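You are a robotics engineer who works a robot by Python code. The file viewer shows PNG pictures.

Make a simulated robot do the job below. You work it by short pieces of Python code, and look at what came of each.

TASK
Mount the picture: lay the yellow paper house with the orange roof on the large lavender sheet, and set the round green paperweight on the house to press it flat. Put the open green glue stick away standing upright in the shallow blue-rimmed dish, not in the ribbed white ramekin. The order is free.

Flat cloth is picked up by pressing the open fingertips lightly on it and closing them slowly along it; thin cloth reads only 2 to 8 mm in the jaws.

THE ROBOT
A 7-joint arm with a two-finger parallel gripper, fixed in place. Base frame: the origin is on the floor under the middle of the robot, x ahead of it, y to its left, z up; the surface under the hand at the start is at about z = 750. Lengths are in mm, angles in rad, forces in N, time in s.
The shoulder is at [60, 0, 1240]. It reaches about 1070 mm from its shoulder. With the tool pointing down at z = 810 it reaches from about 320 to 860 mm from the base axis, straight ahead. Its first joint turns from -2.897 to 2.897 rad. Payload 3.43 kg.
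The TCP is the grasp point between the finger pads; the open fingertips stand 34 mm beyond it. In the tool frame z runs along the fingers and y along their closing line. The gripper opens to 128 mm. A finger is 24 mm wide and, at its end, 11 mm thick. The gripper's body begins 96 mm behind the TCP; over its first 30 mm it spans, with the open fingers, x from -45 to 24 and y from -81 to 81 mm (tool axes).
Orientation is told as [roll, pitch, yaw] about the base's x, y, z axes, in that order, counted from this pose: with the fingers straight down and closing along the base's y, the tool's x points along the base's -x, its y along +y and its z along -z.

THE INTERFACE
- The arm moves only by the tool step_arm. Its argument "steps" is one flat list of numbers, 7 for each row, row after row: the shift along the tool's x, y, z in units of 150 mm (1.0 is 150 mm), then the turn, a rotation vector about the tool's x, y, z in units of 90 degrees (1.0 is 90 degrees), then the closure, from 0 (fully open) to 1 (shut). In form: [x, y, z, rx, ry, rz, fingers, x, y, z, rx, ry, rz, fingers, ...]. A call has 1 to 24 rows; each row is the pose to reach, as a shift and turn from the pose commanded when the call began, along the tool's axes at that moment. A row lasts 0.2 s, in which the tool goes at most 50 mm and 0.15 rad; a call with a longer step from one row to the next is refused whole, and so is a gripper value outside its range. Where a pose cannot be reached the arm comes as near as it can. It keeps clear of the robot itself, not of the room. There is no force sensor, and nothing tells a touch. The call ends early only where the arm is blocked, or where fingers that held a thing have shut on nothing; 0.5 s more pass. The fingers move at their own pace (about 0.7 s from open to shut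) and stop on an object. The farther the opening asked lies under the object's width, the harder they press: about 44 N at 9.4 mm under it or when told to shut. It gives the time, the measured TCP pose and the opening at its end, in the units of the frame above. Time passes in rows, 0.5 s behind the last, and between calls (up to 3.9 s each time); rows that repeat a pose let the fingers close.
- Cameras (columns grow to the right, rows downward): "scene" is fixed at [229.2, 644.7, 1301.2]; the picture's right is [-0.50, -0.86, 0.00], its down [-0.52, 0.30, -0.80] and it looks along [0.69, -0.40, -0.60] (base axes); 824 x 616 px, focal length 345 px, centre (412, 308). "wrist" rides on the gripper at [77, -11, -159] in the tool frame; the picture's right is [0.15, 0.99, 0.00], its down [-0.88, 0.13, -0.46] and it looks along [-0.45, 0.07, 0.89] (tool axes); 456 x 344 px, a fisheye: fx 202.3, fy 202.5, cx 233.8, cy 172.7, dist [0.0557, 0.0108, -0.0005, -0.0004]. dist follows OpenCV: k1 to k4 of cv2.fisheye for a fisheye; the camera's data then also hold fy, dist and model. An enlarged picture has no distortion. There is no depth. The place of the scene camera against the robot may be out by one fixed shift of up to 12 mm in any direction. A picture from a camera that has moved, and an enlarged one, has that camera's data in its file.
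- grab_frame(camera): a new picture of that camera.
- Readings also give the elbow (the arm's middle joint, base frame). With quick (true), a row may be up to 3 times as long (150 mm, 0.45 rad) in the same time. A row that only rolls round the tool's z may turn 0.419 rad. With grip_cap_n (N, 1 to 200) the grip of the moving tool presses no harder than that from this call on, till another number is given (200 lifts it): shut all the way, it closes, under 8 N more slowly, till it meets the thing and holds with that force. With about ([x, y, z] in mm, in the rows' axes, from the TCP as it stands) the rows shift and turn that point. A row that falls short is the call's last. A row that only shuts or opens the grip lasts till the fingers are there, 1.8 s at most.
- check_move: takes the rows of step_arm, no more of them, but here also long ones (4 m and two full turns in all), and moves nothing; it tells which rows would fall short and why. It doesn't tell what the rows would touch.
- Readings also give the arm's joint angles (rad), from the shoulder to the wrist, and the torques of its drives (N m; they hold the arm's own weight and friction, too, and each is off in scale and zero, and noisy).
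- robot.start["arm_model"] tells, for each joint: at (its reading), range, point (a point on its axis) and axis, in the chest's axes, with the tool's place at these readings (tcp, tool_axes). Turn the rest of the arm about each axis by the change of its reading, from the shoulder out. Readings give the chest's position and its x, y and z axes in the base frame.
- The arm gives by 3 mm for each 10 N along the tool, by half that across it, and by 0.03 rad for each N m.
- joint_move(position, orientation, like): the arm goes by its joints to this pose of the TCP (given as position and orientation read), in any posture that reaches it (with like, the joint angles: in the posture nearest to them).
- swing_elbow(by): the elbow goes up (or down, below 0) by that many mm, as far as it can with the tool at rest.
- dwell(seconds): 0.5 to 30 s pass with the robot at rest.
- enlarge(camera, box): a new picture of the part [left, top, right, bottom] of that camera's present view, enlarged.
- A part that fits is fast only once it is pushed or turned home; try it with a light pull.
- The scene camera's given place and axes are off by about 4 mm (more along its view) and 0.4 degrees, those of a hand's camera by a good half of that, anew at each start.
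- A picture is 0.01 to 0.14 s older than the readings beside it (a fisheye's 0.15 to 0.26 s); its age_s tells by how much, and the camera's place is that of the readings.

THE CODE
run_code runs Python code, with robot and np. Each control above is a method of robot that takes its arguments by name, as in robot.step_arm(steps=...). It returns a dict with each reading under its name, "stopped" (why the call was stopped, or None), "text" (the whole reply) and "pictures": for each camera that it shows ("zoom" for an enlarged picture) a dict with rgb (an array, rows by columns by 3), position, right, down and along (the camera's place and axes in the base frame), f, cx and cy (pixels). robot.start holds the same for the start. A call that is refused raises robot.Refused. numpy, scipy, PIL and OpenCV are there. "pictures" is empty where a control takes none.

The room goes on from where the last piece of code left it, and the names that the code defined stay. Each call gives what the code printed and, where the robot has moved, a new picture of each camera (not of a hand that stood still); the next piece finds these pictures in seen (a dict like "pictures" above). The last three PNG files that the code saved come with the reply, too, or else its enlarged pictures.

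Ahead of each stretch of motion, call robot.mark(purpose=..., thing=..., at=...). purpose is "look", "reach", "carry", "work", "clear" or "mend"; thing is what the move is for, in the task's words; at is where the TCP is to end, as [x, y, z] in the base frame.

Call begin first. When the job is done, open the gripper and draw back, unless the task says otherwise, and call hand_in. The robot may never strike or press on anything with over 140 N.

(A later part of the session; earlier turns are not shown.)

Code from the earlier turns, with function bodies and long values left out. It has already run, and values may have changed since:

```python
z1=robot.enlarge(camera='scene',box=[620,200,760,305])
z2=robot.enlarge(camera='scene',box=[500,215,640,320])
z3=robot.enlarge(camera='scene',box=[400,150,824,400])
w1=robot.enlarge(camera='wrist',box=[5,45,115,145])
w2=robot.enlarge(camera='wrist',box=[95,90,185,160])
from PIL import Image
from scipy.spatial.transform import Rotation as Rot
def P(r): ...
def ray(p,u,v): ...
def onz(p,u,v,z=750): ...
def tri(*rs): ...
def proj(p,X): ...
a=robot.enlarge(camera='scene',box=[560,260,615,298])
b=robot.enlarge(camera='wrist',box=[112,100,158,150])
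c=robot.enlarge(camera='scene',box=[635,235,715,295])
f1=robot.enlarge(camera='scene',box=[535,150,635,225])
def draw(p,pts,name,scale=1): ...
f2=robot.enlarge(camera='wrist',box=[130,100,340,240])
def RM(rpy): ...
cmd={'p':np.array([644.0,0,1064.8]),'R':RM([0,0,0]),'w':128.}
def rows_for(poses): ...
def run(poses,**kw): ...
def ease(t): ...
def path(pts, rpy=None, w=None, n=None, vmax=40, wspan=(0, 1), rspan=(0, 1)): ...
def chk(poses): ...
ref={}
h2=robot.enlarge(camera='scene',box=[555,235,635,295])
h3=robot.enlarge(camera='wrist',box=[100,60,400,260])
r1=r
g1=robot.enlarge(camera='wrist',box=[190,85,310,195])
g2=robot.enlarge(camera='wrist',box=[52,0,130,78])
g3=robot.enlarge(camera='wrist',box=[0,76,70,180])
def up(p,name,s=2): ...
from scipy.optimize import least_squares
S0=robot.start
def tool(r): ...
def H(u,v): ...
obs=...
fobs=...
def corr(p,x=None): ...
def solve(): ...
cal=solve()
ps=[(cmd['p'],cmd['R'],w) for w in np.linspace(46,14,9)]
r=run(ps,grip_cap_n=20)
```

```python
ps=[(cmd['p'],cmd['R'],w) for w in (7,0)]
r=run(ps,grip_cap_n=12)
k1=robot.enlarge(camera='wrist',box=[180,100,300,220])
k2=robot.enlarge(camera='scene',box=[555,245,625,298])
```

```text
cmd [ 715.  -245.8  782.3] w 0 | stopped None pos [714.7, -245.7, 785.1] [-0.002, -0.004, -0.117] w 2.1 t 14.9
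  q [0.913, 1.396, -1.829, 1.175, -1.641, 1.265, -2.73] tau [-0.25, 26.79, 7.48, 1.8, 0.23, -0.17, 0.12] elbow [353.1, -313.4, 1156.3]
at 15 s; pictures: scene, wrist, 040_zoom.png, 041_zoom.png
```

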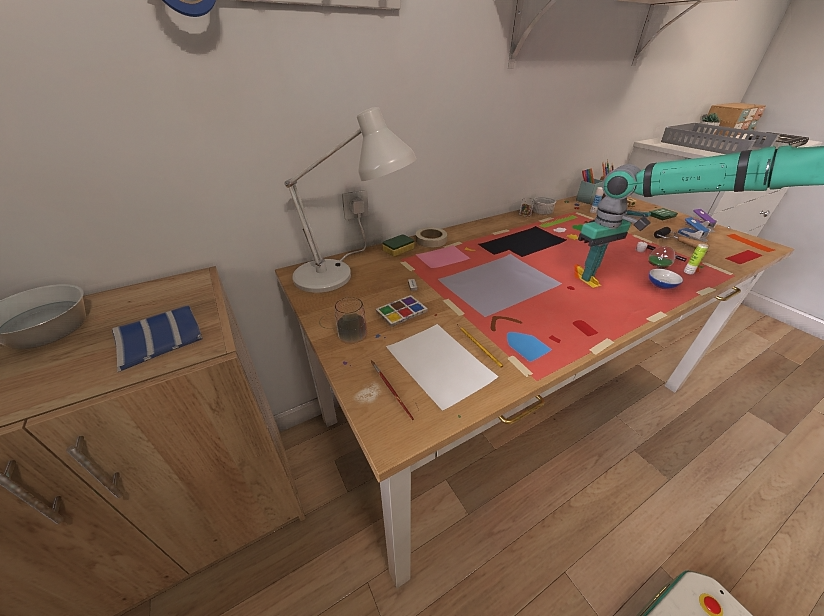

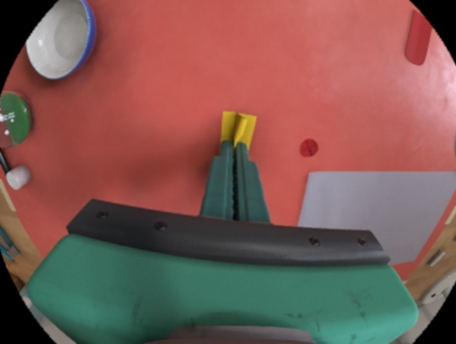

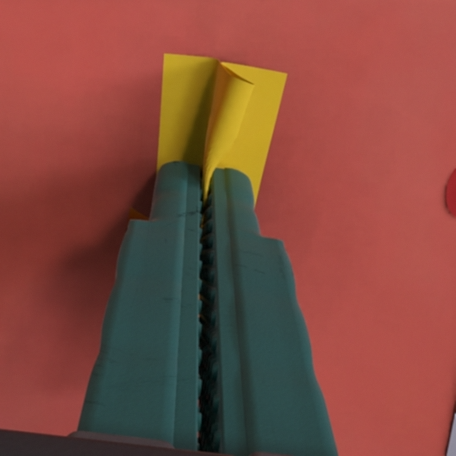

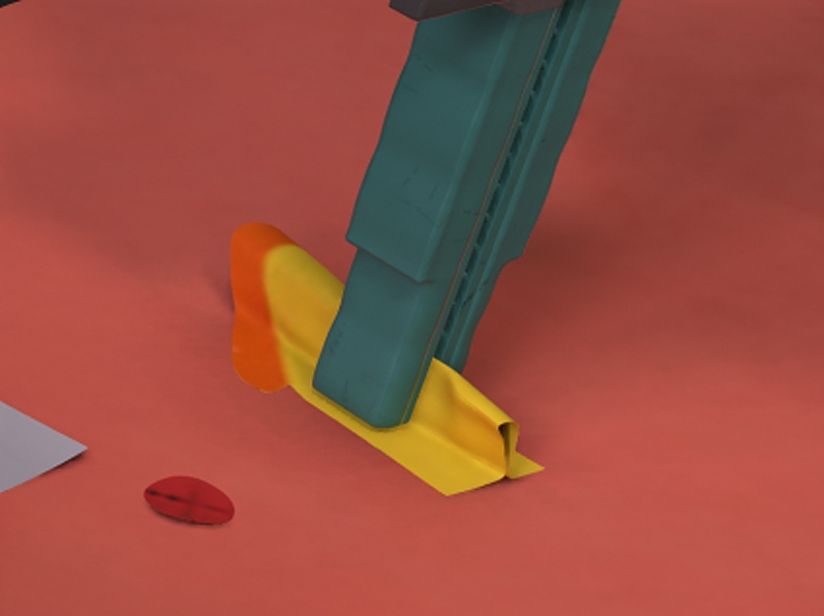

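```python
ref['w2_dish']=robot.enlarge(camera='wrist',box=[40,10,100,80])
robot.mark(purpose='carry',thing='yellow paper house with the orange roof',at=[816,-10,785])
ps=path([[715,-246,890],[740,-190,870],[816,-10,890],[816,-10,818]],[0,-0.002,0.045],n=14)
r=run(ps)
k1=robot.enlarge(camera='wrist',box=[180,100,300,220])
k2=robot.enlarge(camera='scene',box=[465,245,545,305])
```

```text
cmd [816. -10. 818.] w 0.0 | stopped None pos [814.9, -10.0, 818.3] [0.003, 0.003, 0.041] w 2.0 t 18.3
  q [0.436, 1.408, -1.752, 0.894, -1.583, 1.332, -2.709] tau [0.08, 33.14, 9.26, 0.63, -0.03, -0.21, 0.17] elbow [467.7, -144.9, 1163.0]
at 18 s; pictures: scene, wrist, 043_zoom.png, 045_zoom.png, 046_zoom.png
```

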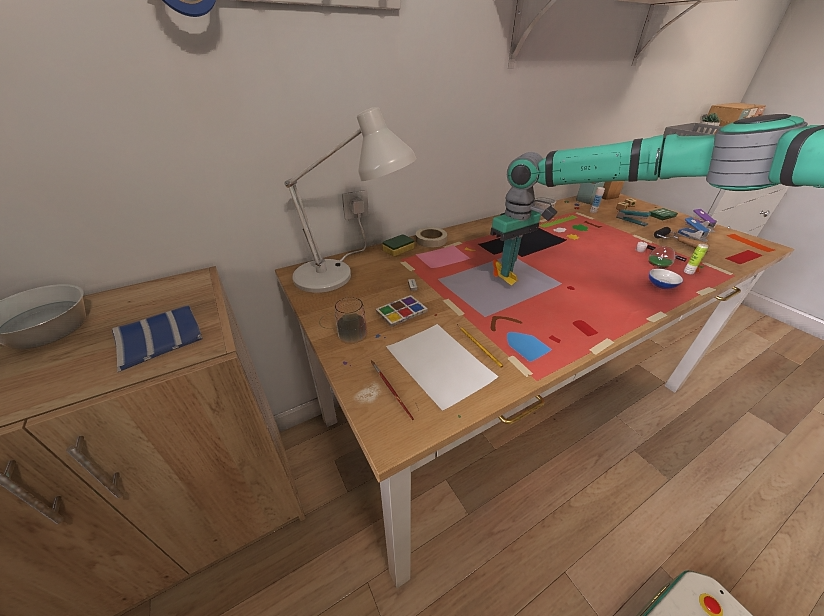

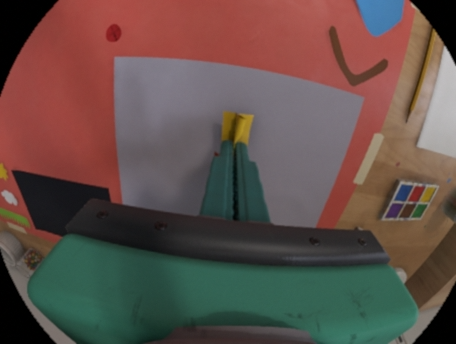

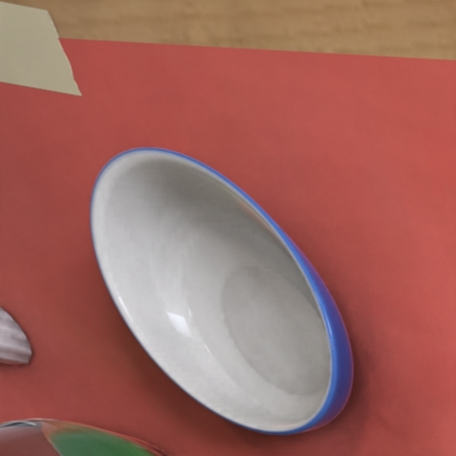

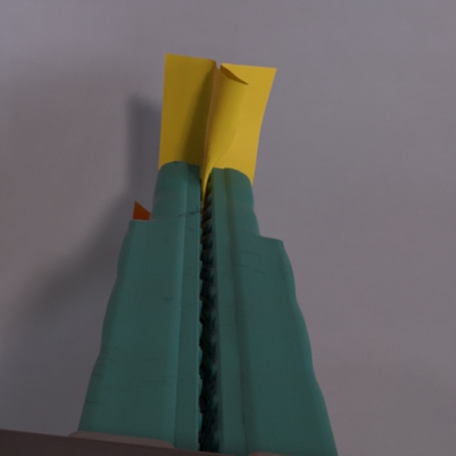

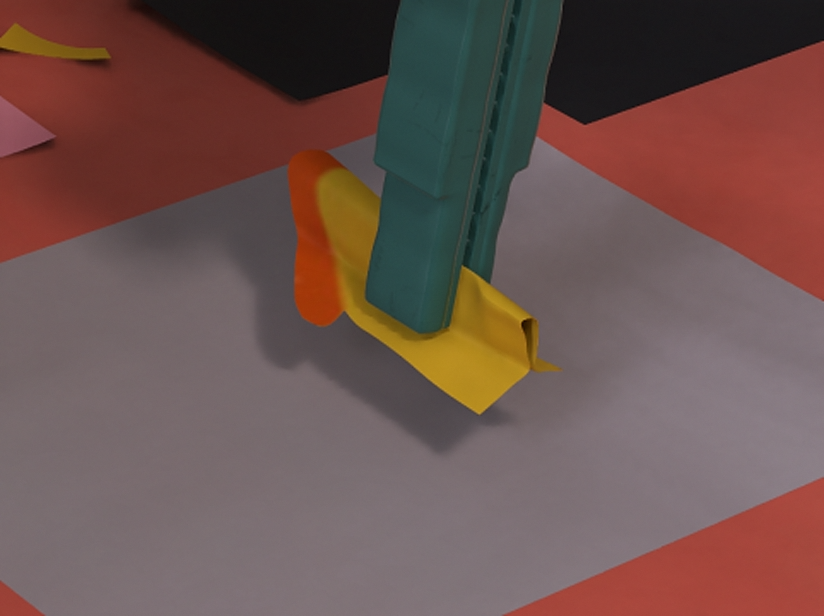

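```python
r3=r
ps=path([[816,-10,784.8]],[-0.002,-0.003,0.045],n=5)
r=run(ps)
ps=[(cmd['p'],cmd['R'],w) for w in np.linspace(12,49,7)]
r=run(ps)
k1=robot.enlarge(camera='wrist',box=[180,100,300,220])
k2=robot.enlarge(camera='scene',box=[465,250,545,310])
```

```text
cmd [816.  -10.  784.8] w 0.0 | stopped None pos [815.5, -9.2, 785.3] [-0.003, -0.002, 0.048] w 2.0 t 19.8
  q [0.415, 1.367, -1.766, 0.845, -1.602, 1.288, -2.733] tau [-0.55, 31.25, 7.1, 1.79, 0.09, -0.35, 0.18] elbow [463.7, -134.9, 1142.4]
cmd [816.  -10.  784.8] w 49.0 | stopped None pos [815.8, -9.3, 785.2] [0.002, -0.005, 0.046] w 48.3 t 21.7
  q [0.415, 1.367, -1.765, 0.843, -1.599, 1.286, -2.738] tau [0.22, 30.68, 7.7, 1.15, -0.05, -0.18, 0.03] elbow [462.7, -136.7, 1146.3]
at 22 s; pictures: scene, wrist, 050_zoom.png, 051_zoom.png
```

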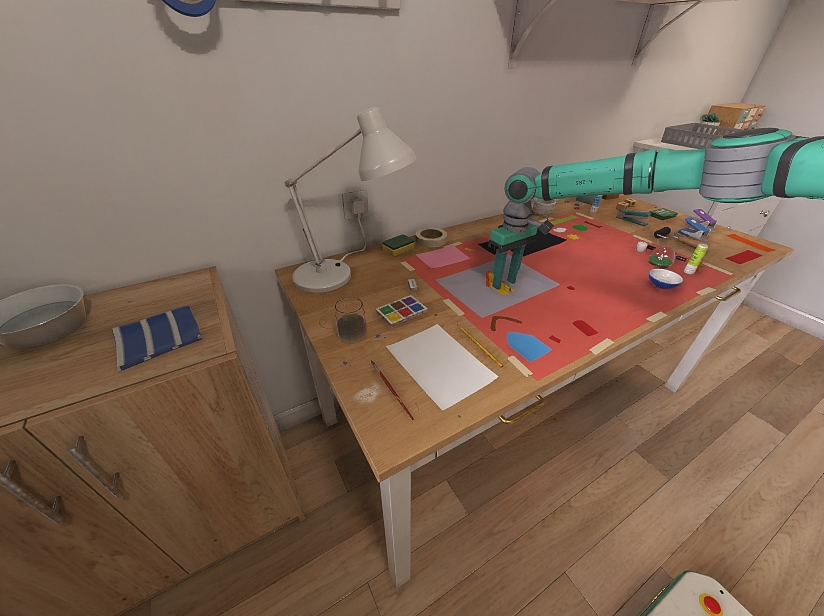

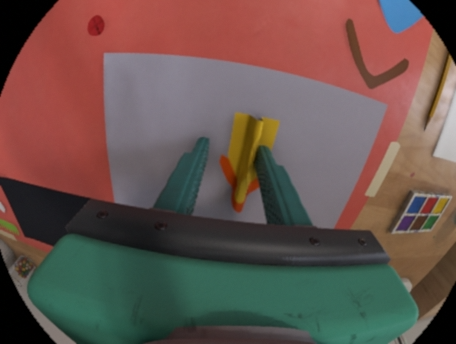

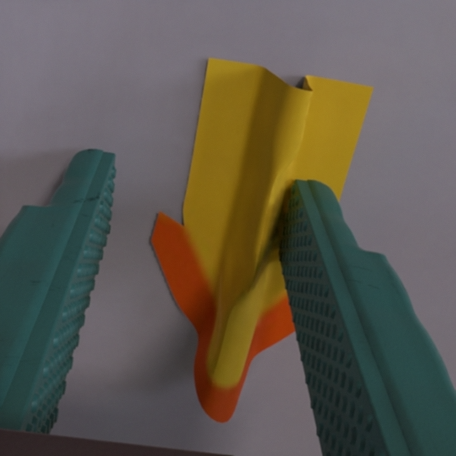

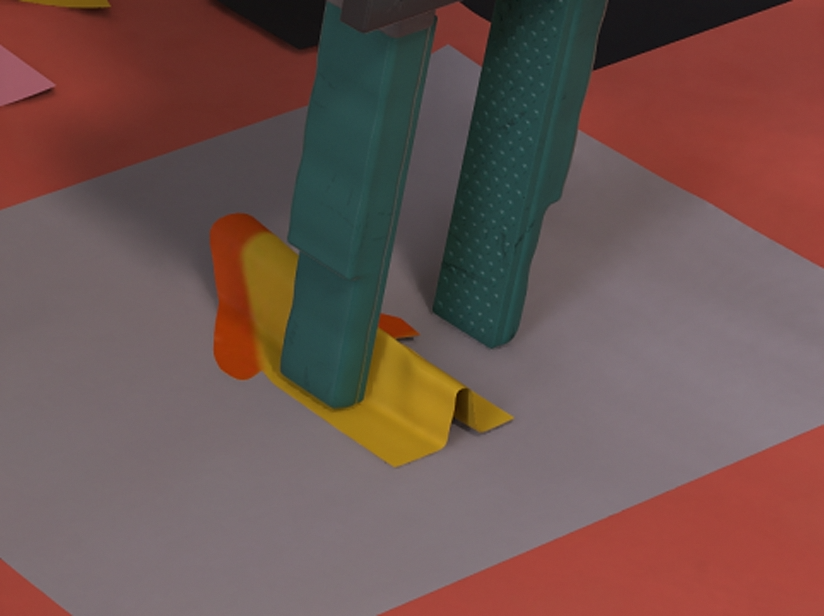

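```python
r4=r
K1=corr(k1);K2=corr(k2)
for n,uv,uw in [('base-',(514,419),(209,58)),('base+',(393,467),(373,87)),('eave',(419,335),(158,212)),('ridge',(463,388),(308,90)),('foot-',(478,432),(262,66)),('foot+',(444,447),(307,75))]:
    print(n,tri(ray(K2,*uv),ray(K1,*uw)),onz(K1,*uw,751))
print('notch',onz(K1,184,222,751),'foot- mid',onz(K1,222,250,751),onz(K1,215,310,751))
k3=robot.enlarge(camera='scene',box=[430,235,575,335])
A=P(k3)['rgb'];B=P(ref['s_sheet'])['rgb']
Image.fromarray((A//2+B//2)).save('blend.png')
k4=robot.enlarge(camera='wrist',box=[200,105,300,215]);up(k4,'k4.png')
k5=robot.enlarge(camera='scene',box=[478,262,528,300]);up(k5,'k5.png',1)
```

```text
base- (array([775. , -14.6, 750.8]), [0.1, 0.1]) [775.  -14.6 751. ]
base+ (array([774.3,  29.3, 750. ]), [0.3, 0.3]) [773.9  28.9 751. ]
eave (array([819.4, -20.3, 751.5]), [0.0, 0.0]) [819.6 -20.3 751. ]
ridge (array([774.3,   9.1, 769.3]), [0.0, 0.0]) [777.9  12.5 751. ]
foot- (array([774.3,  -0.8, 751.5]), [0.1, 0.1]) [774.3  -0.8 751. ]
foot+ (array([774.4,  11.3, 750.6]), [0.1, 0.1]) [774.2  11.2 751. ]
notch [821.2 -12.5 751. ] foot- mid [827.7  -0.  751. ] [847.9   2.1 751. ]
at 22 s; pictures: blend.png, k4.png, k5.png
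```

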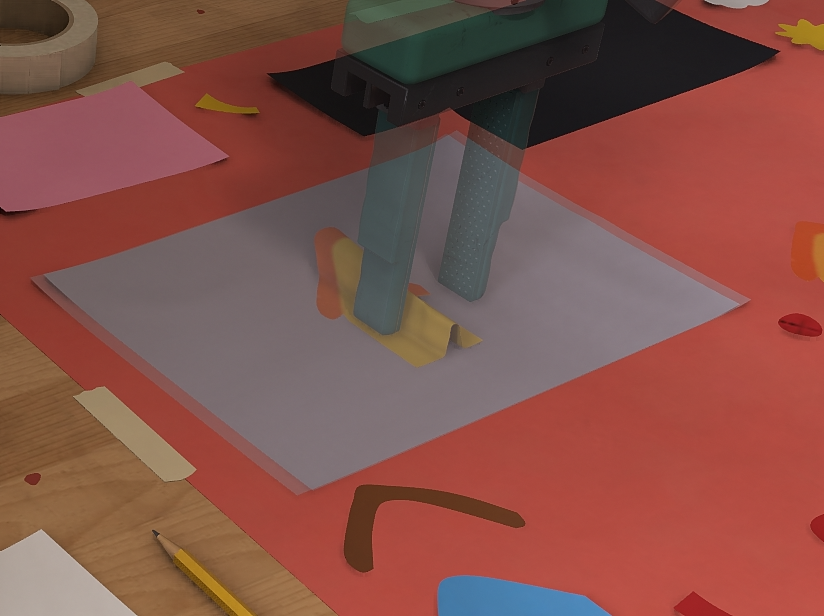

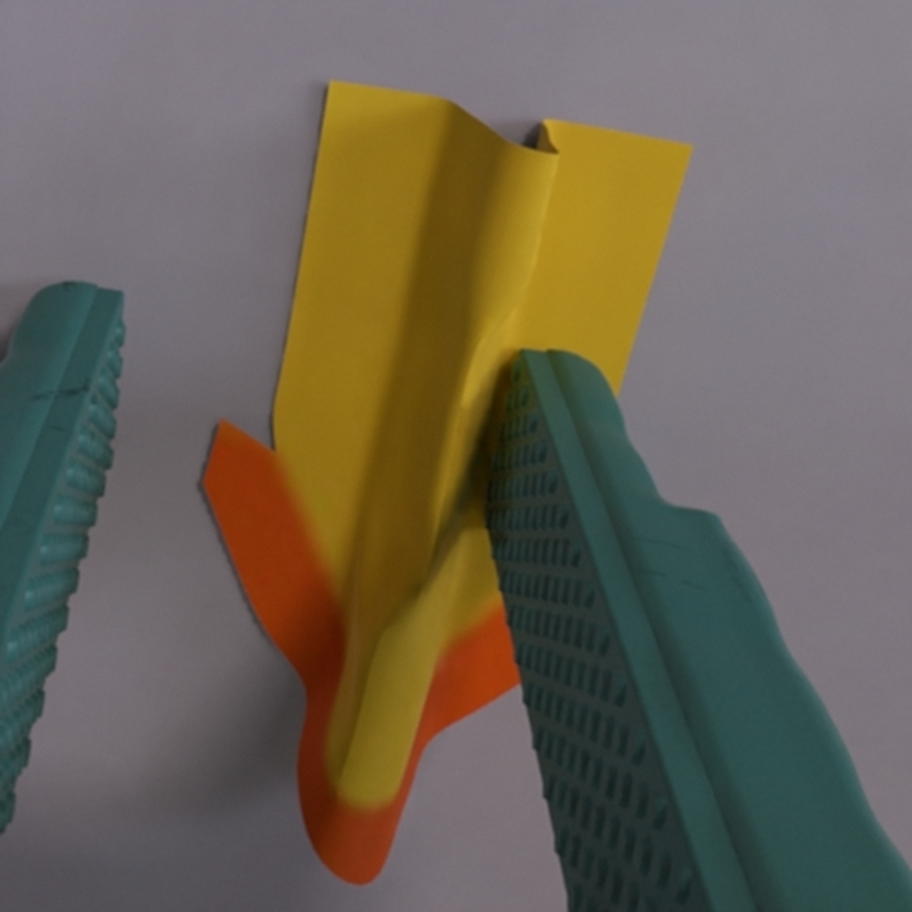

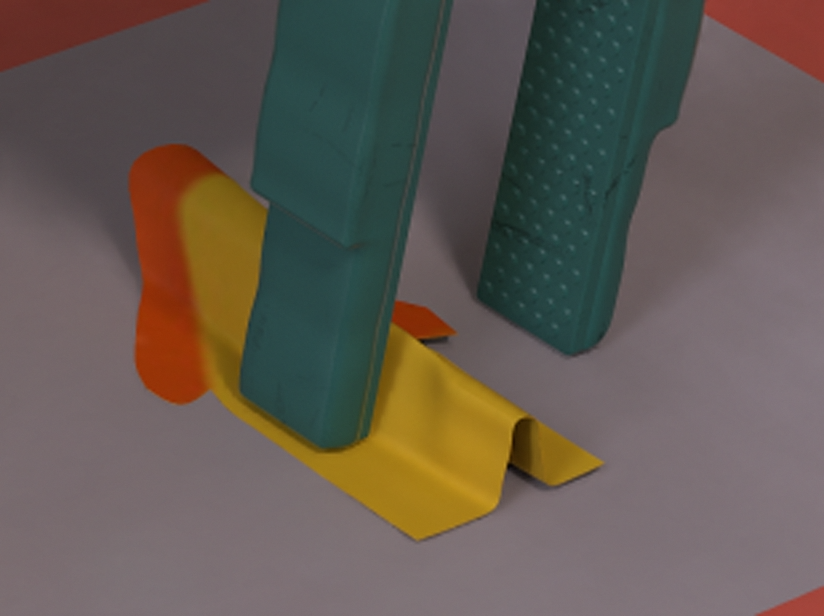

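```python
robot.mark(purpose='mend',thing='yellow paper house with the orange roof',at=[814,7,785])
Rm=RM([0.001,-0.002,0.025])
ps=[([816,-8,790],cmd['R'],49),([815,0,795],Rm,45),([814,6.5,795],Rm,33),([814,6.5,792],Rm,21),([814,6.5,790],Rm,21)]
r=run(ps,grip_cap_n=200)
k4=robot.enlarge(camera='wrist',box=[185,105,295,215]);up(k4,'k4.png')
k5=robot.enlarge(camera='scene',box=[473,262,523,300]);up(k5,'k5.png',1)
```

```text
cmd [814.    6.5 790. ] w 21 | stopped None pos [811.7, 6.5, 790.3] [0.0, -0.005, 0.03] w 20.8 t 23.2
  q [0.41, 1.374, -1.766, 0.876, -1.602, 1.29, -2.679] tau [0.78, 33.47, 8.46, 0.87, -0.03, -0.15, 0.16] elbow [465.4, -133.9, 1148.4]
at 23 s; pictures: scene, wrist, k4.png, k5.png
```

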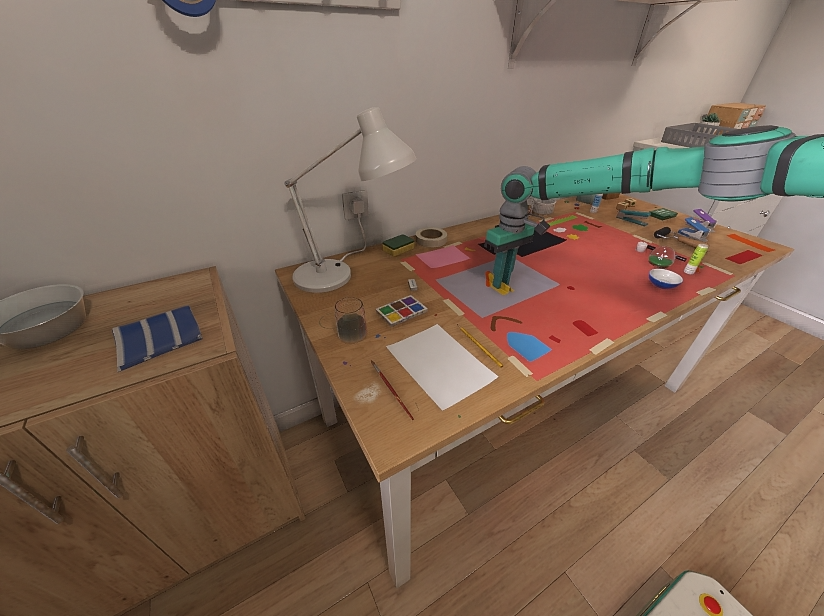

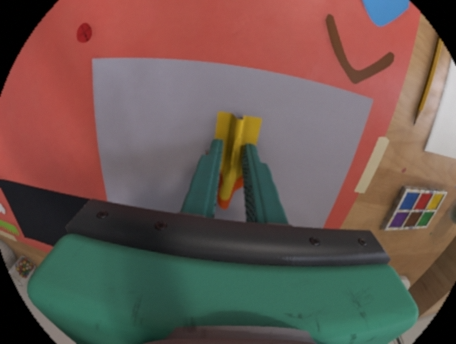

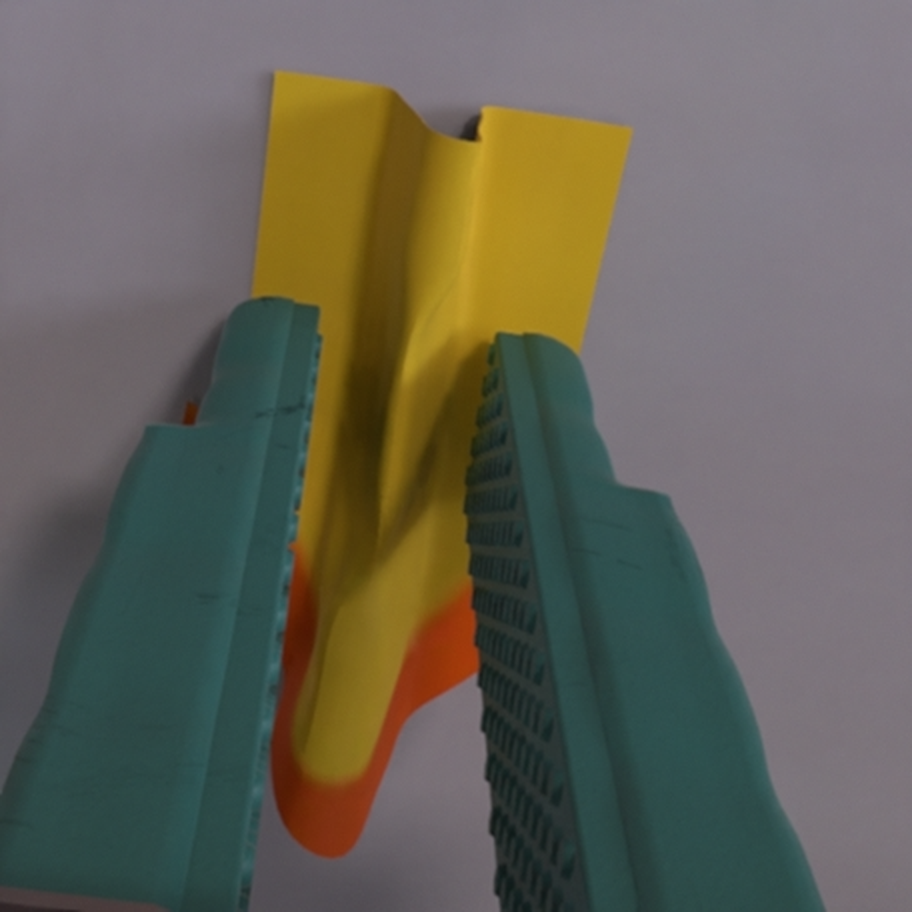

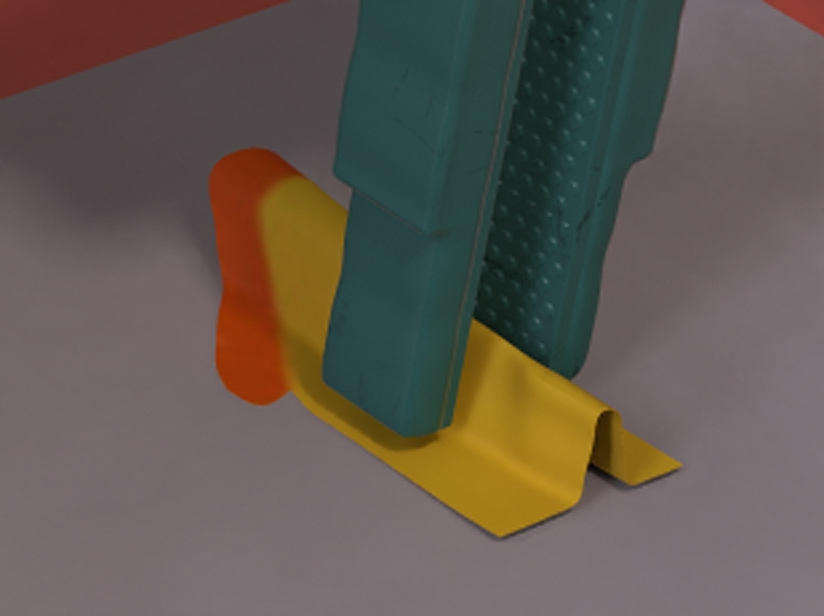

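```python
Rm=RM([0.001,-0.001,0.025])
pp=[815,7,781]
ps=[([815,7,786],Rm,21),([815,7,782.5],Rm,21),(pp,Rm,21),(pp,Rm,21)]+[(pp,Rm,w) for w in np.linspace(26,51,6)]
r=run(ps)
k4=robot.enlarge(camera='wrist',box=[185,100,295,210]);up(k4,'k4.png')
k5=robot.enlarge(camera='scene',box=[473,262,523,300]);up(k5,'k5.png',1)
```

```text
cmd [815.   7. 781.] w 51.0 | stopped None pos [814.8, 7.0, 785.1] [-0.001, -0.004, 0.026] w 50.2 t 25.2
  q [0.394, 1.367, -1.766, 0.846, -1.599, 1.288, -2.691] tau [1.78, 27.77, 4.62, 0.11, -0.26, -0.19, 0.2] elbow [466.6, -124.5, 1141.4]
at 25 s; pictures: scene, wrist, k4.png, k5.png
```

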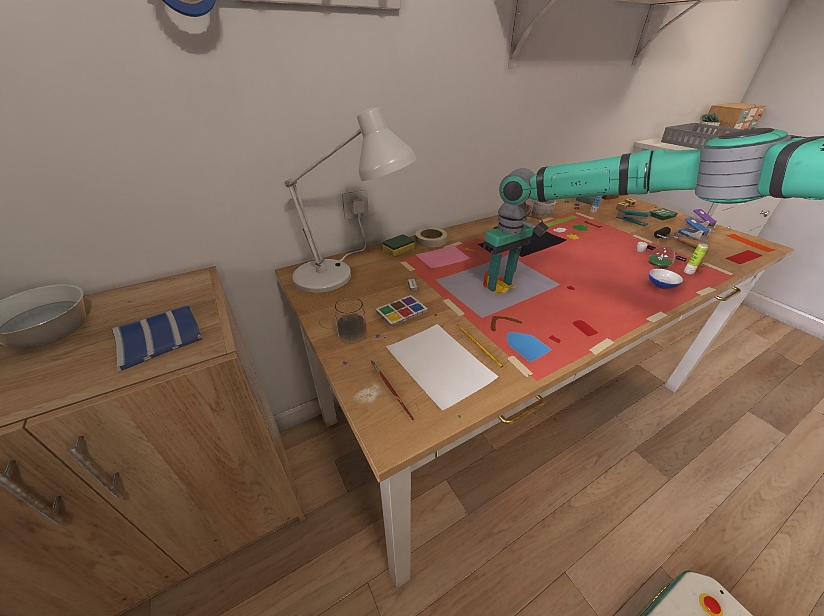

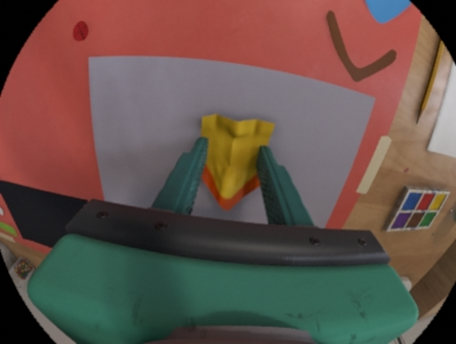

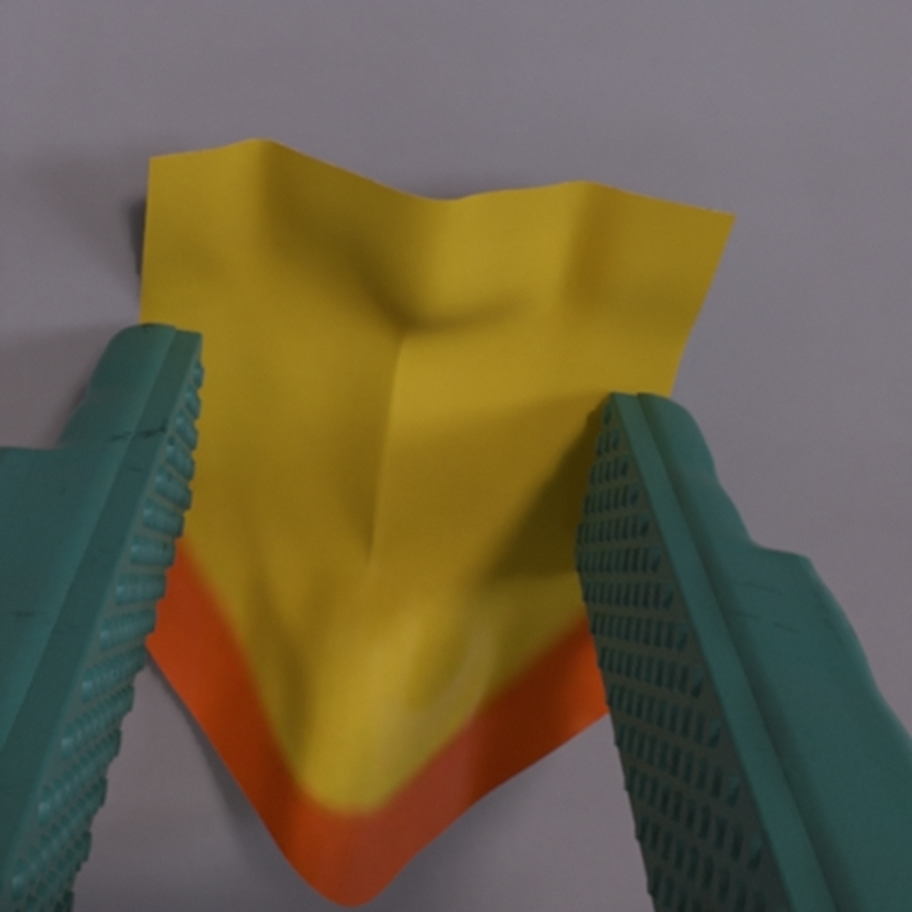

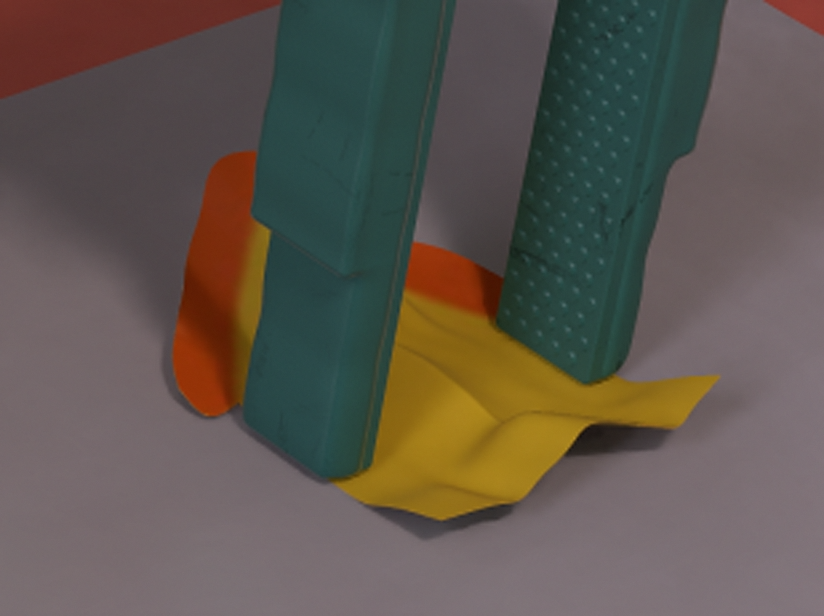

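```python
robot.mark(purpose='clear',thing='yellow paper house with the orange roof',at=[812,0,850])
ps=path([[815,7,825],[812,0,850]],n=5)
r=run(ps)
k4=robot.enlarge(camera='wrist',box=[190,85,290,185]);up(k4,'k4.png')
k5=robot.enlarge(camera='scene',box=[473,262,523,300]);up(k5,'k5.png',1)
```

```text
cmd [812.   0. 850.] w 51.0 | stopped None pos [811.8, -2.3, 850.9] [0.001, -0.002, 0.026] w 50.8 t 27.4
  q [0.459, 1.454, -1.745, 0.972, -1.571, 1.358, -2.644] tau [0.74, 33.15, 9.06, 1.26, -0.08, -0.25, 0.09] elbow [463.3, -153.3, 1183.0]
at 27 s; pictures: scene, wrist, k4.png, k5.png
```

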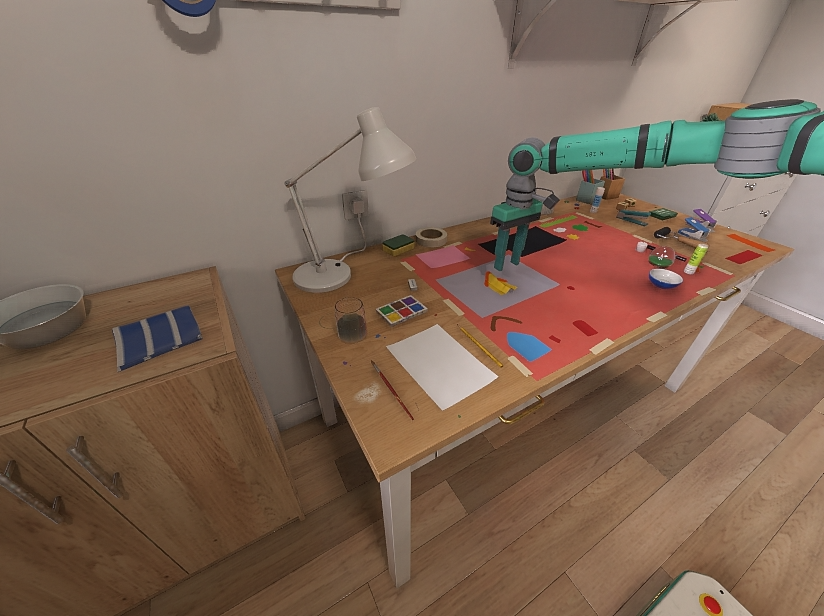

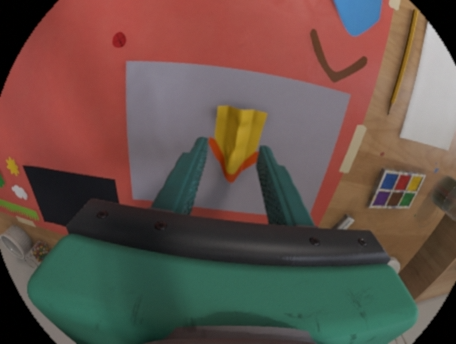

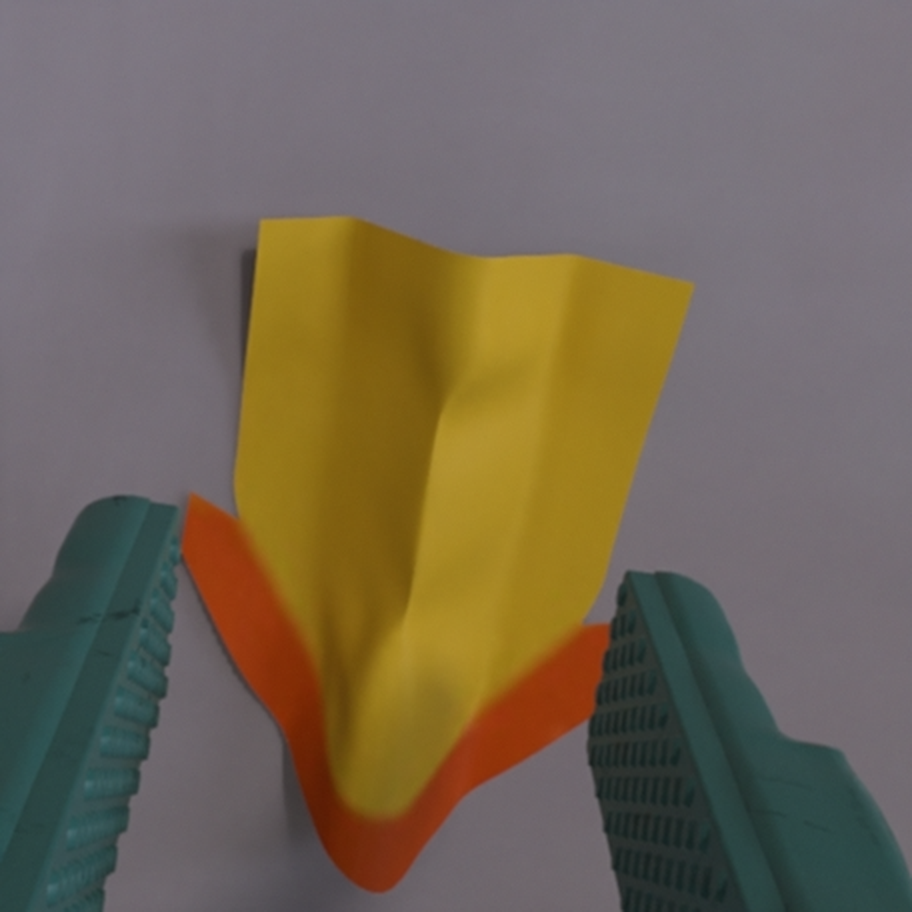

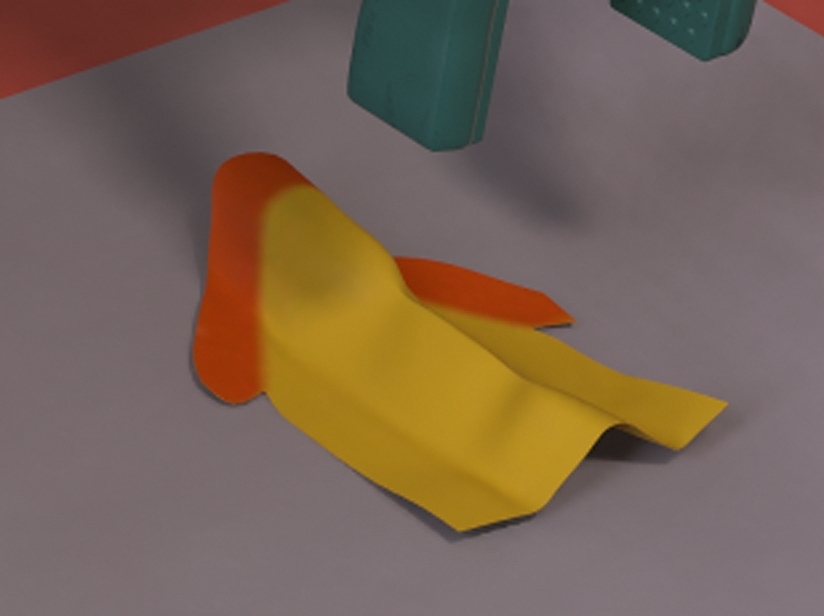

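```python
r5=r
K4=corr(k4);K5=corr(k5)
for n,uv,uw in [('base-',(728,404),(260,220)),('base+',(460,531),(694,284)),('eave',(575,322),(189,493)),('ridge',(614,424),(480,257)),('top',(248,152),(380,891)),('r1',(520,380),(445,405)),('r2',(402,286),(408,615))]:
    print(n,tri(ray(K5,*uv),ray(K4,*H(*uw))))
C=corr(c);G3=corr(g3);G2=corr(g2)
print('cap top',tri(ray(C,82,88),ray(G3,*H(323,865))))
print('pen end',tri(ray(C,524,255),ray(G3,*H(112,619))), 'pen other',onz(G3,*H(297,855),756))
print('bubble top',tri(ray(C,304,137),ray(G3,*H(227,727))))
print('bubble',tri(ray(C,233,191),ray(G3,*H(315,736))))
print('glue top',tri(ray(C,702,110),ray(corr(w1),88,320)))
def circ(c,r,z,n=36): return [np.array([c[0]+r*np.cos(t),c[1]+r*np.sin(t),z]) for t in np.linspace(0,2*np.pi,n,endpoint=False)]
def fitcirc(rs,x0):
    def res(x):
        return [np.linalg.norm((o+d*(x[2]-o[2])/d[2])[:2]-x[:2])-x[3] for o,d in rs]
    s=least_squares(res,x0); return s.x,np.abs(s.fun).max()
print('dish rim',fitcirc([ray(C,*p) for p in [(148,383),(230,349),(330,357),(430,398),(491,465),(400,503),(300,487),(200,443)]]+[ray(G2,*H(*p)) for p in [(575,479),(478,600),(520,735),(620,838),(715,866),(803,740),(760,610),(670,515)]],[585,-402,780,45]))
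fl=[onz(G2,*H(*p),754) for p in [(675,622),(629,680),(660,760),(742,806),(788,750),(750,660)]]
print('dish floor',least_squares(lambda x:[np.linalg.norm(p[:2]-x[:2])-x[2] for p in fl],[585,-402,20]).x)
# paperweight silhouette as spheroid
sil=[ray(C,*p) for p in [(140,235),(165,180),(215,133),(290,113),(370,132),(408,175),(417,225),(400,280)]]+[ray(G3,*H(*p)) for p in [(149,670),(175,635),(240,614),(330,632),(390,668),(340,775),(260,764),(185,725)]]
def res(x):
    out=[]
    for o,d in sil:
        S=np.array([1,1,x[3]/x[4]]); oo=(o-x[:3])*S; dd=d*S; dd/=np.linalg.norm(dd)
        out.append(np.linalg.norm(np.cross(oo,dd))-x[3])
    return out
s=least_squares(res,[660,-515,770,35,30]);print('pw',s.x,s.fun)
pw=s.x
pts=circ(pw,pw[3],pw[2])+circ(pw,30,750)
draw(C,pts,'c.png');draw(G3,pts,'g3.png',2)
draw(corr(ref['w_pw']),pts,'wpw.png',2)
```

```text
base- (array([777.5, -26.2, 758.3]), [0.3, 0.3])
base+ (array([776.3,  36.2, 753.1]), [0.3, 0.3])
eave (array([820.8, -32. , 749.5]), [0.2, 0.2])
ridge (array([775.8,   4.1, 765.2]), [0.1, 0.1])
top (array([872.6,   6.7, 770.8]), [0.7, 0.7])
r1 (array([798.1,   3.8, 761.1]), [0.8, 0.8])
r2 (array([829.9,   4. , 763.3]), [0.6, 0.6])
cap top (array([ 751.5, -571.2,  771.9]), [0.7, 0.7])
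pen end (array([ 630.9, -623.2,  753.9]), [0.6, 0.6]) pen other [ 752.8 -607.5  756. ]
bubble top (array([ 671.6, -536.4,  798.4]), [0.3, 0.3])
bubble (array([ 677.2, -521.9,  781.3]), [0.1, 0.1])
glue top (array([ 586.6, -555.5,  840.9]), [1.2, 1.2])
dish rim (array([ 588.2, -412.6,  778.9,   41.8]), np.float64(1.9153922173558868))
dish floor [ 587.4 -414.3   23.4]
pw [ 662.5 -527.4  772.3   34.5   37.5] [ 0.5 -0.4  0.1 -0.5 -0.6 -0.8 -0.7 -0.   1.4  0.   0.8  0.  -0.3 -0.1
  0.   0.5]
at 27 s; pictures: c.png, g3.png, wpw.png
```

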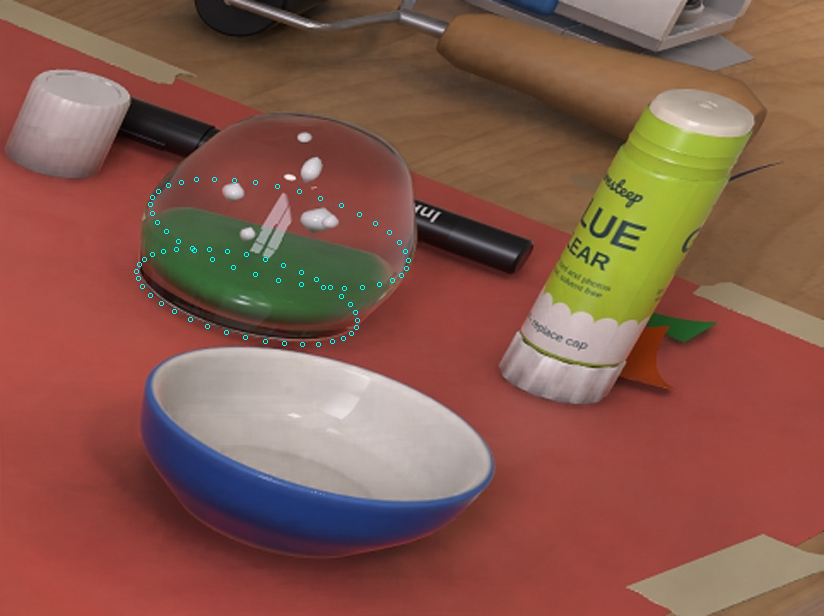

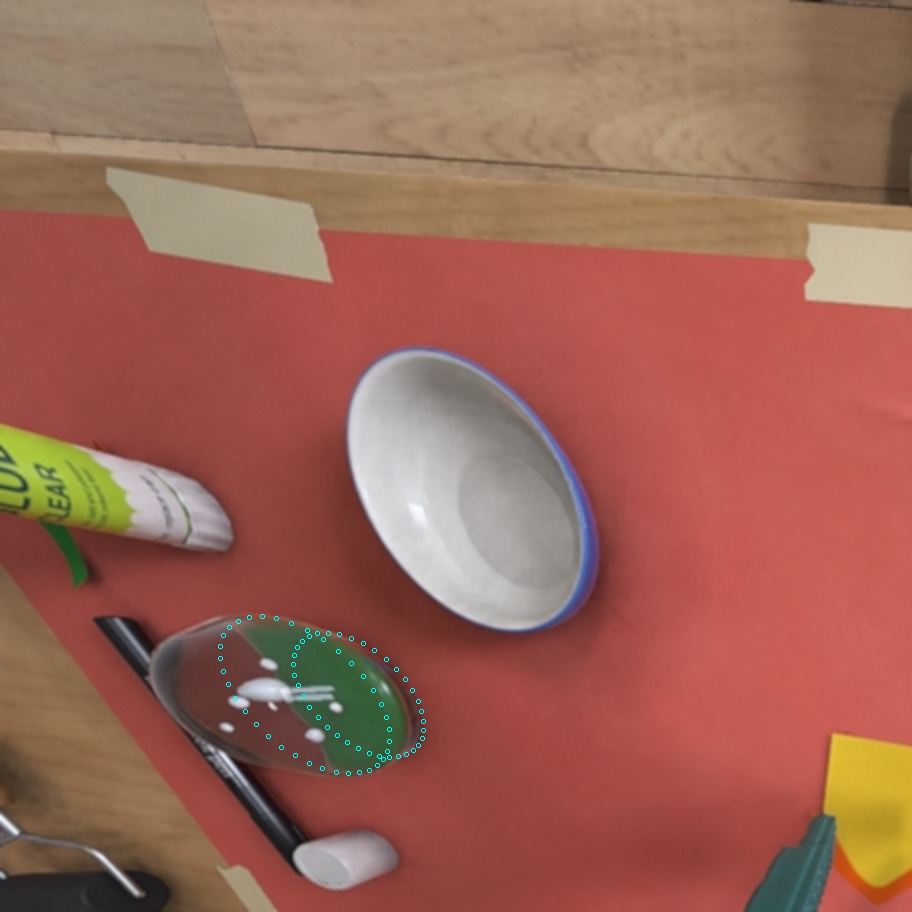

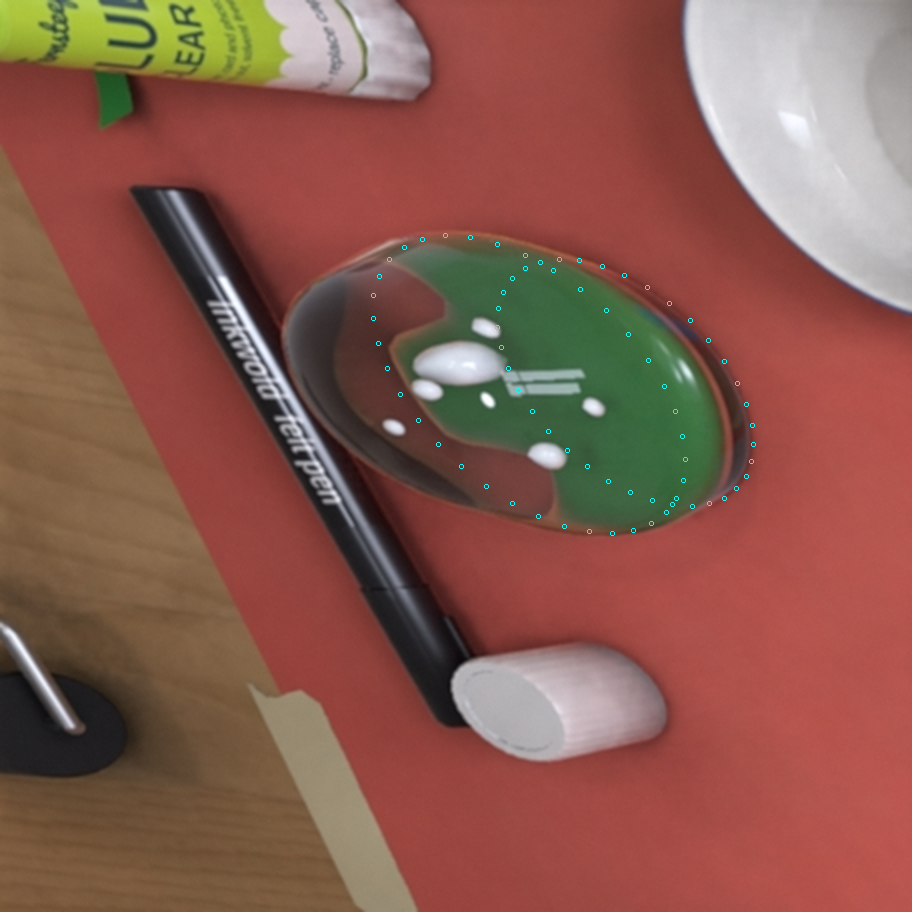

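```python
Rg=RM([0,0,-0.65])
ps=path([[795,-50,920],[600,-520,965],[586.6,-555.5,903]],Rg,48,n=19)
print(max(np.linalg.norm(ps[i+1][0]-ps[i][0]) for i in range(len(ps)-1)))
t=robot.check_move(steps=rows_for(ps+[([586.6,-555.5,824],Rg,48),([588,-413,870],Rg,48),([588,-413,828],Rg,48),([662.5,-527.4,880],RM([0,0,-0.7]),48),([662.5,-527.4,792],RM([0,0,-0.7]),48)]))['text'];print(t)
if 'every row is in reach' in t:
    robot.mark(purpose='reach',thing='open green glue stick',at=[586.6,-555.5,824])
    if max(np.linalg.norm(ps[i+1][0]-ps[i][0]) for i in range(len(ps)-1))>49: ps=path([[795,-50,920],[600,-520,965],[586.6,-555.5,903]],Rg,48,n=21)
    r=run(ps); r6=r
    m1=robot.enlarge(camera='wrist',box=[185,75,295,185]);up(m1,'m1.png')
    m2=robot.enlarge(camera='scene',box=[655,215,745,283]);up(m2,'m2.png',1)
    m3=robot.enlarge(camera='wrist',box=[245,60,375,190]);up(m3,'m3.png')
```

```text
51.13486819534901
every row is in reach
cmd [ 586.6 -555.5  903. ] w 48.0 | stopped None pos [586.3, -555.5, 902.9] [0.004, 0.003, -0.646] w 47.8 t 32.6
  q [1.244, 1.527, -1.74, 0.925, -1.501, 1.408, -2.819] tau [0.9, 34.42, 9.04, 0.83, -0.03, -0.19, 0.16] elbow [236.0, -398.2, 1216.7]
at 33 s; pictures: scene, wrist, m1.png, m2.png, m3.png
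```

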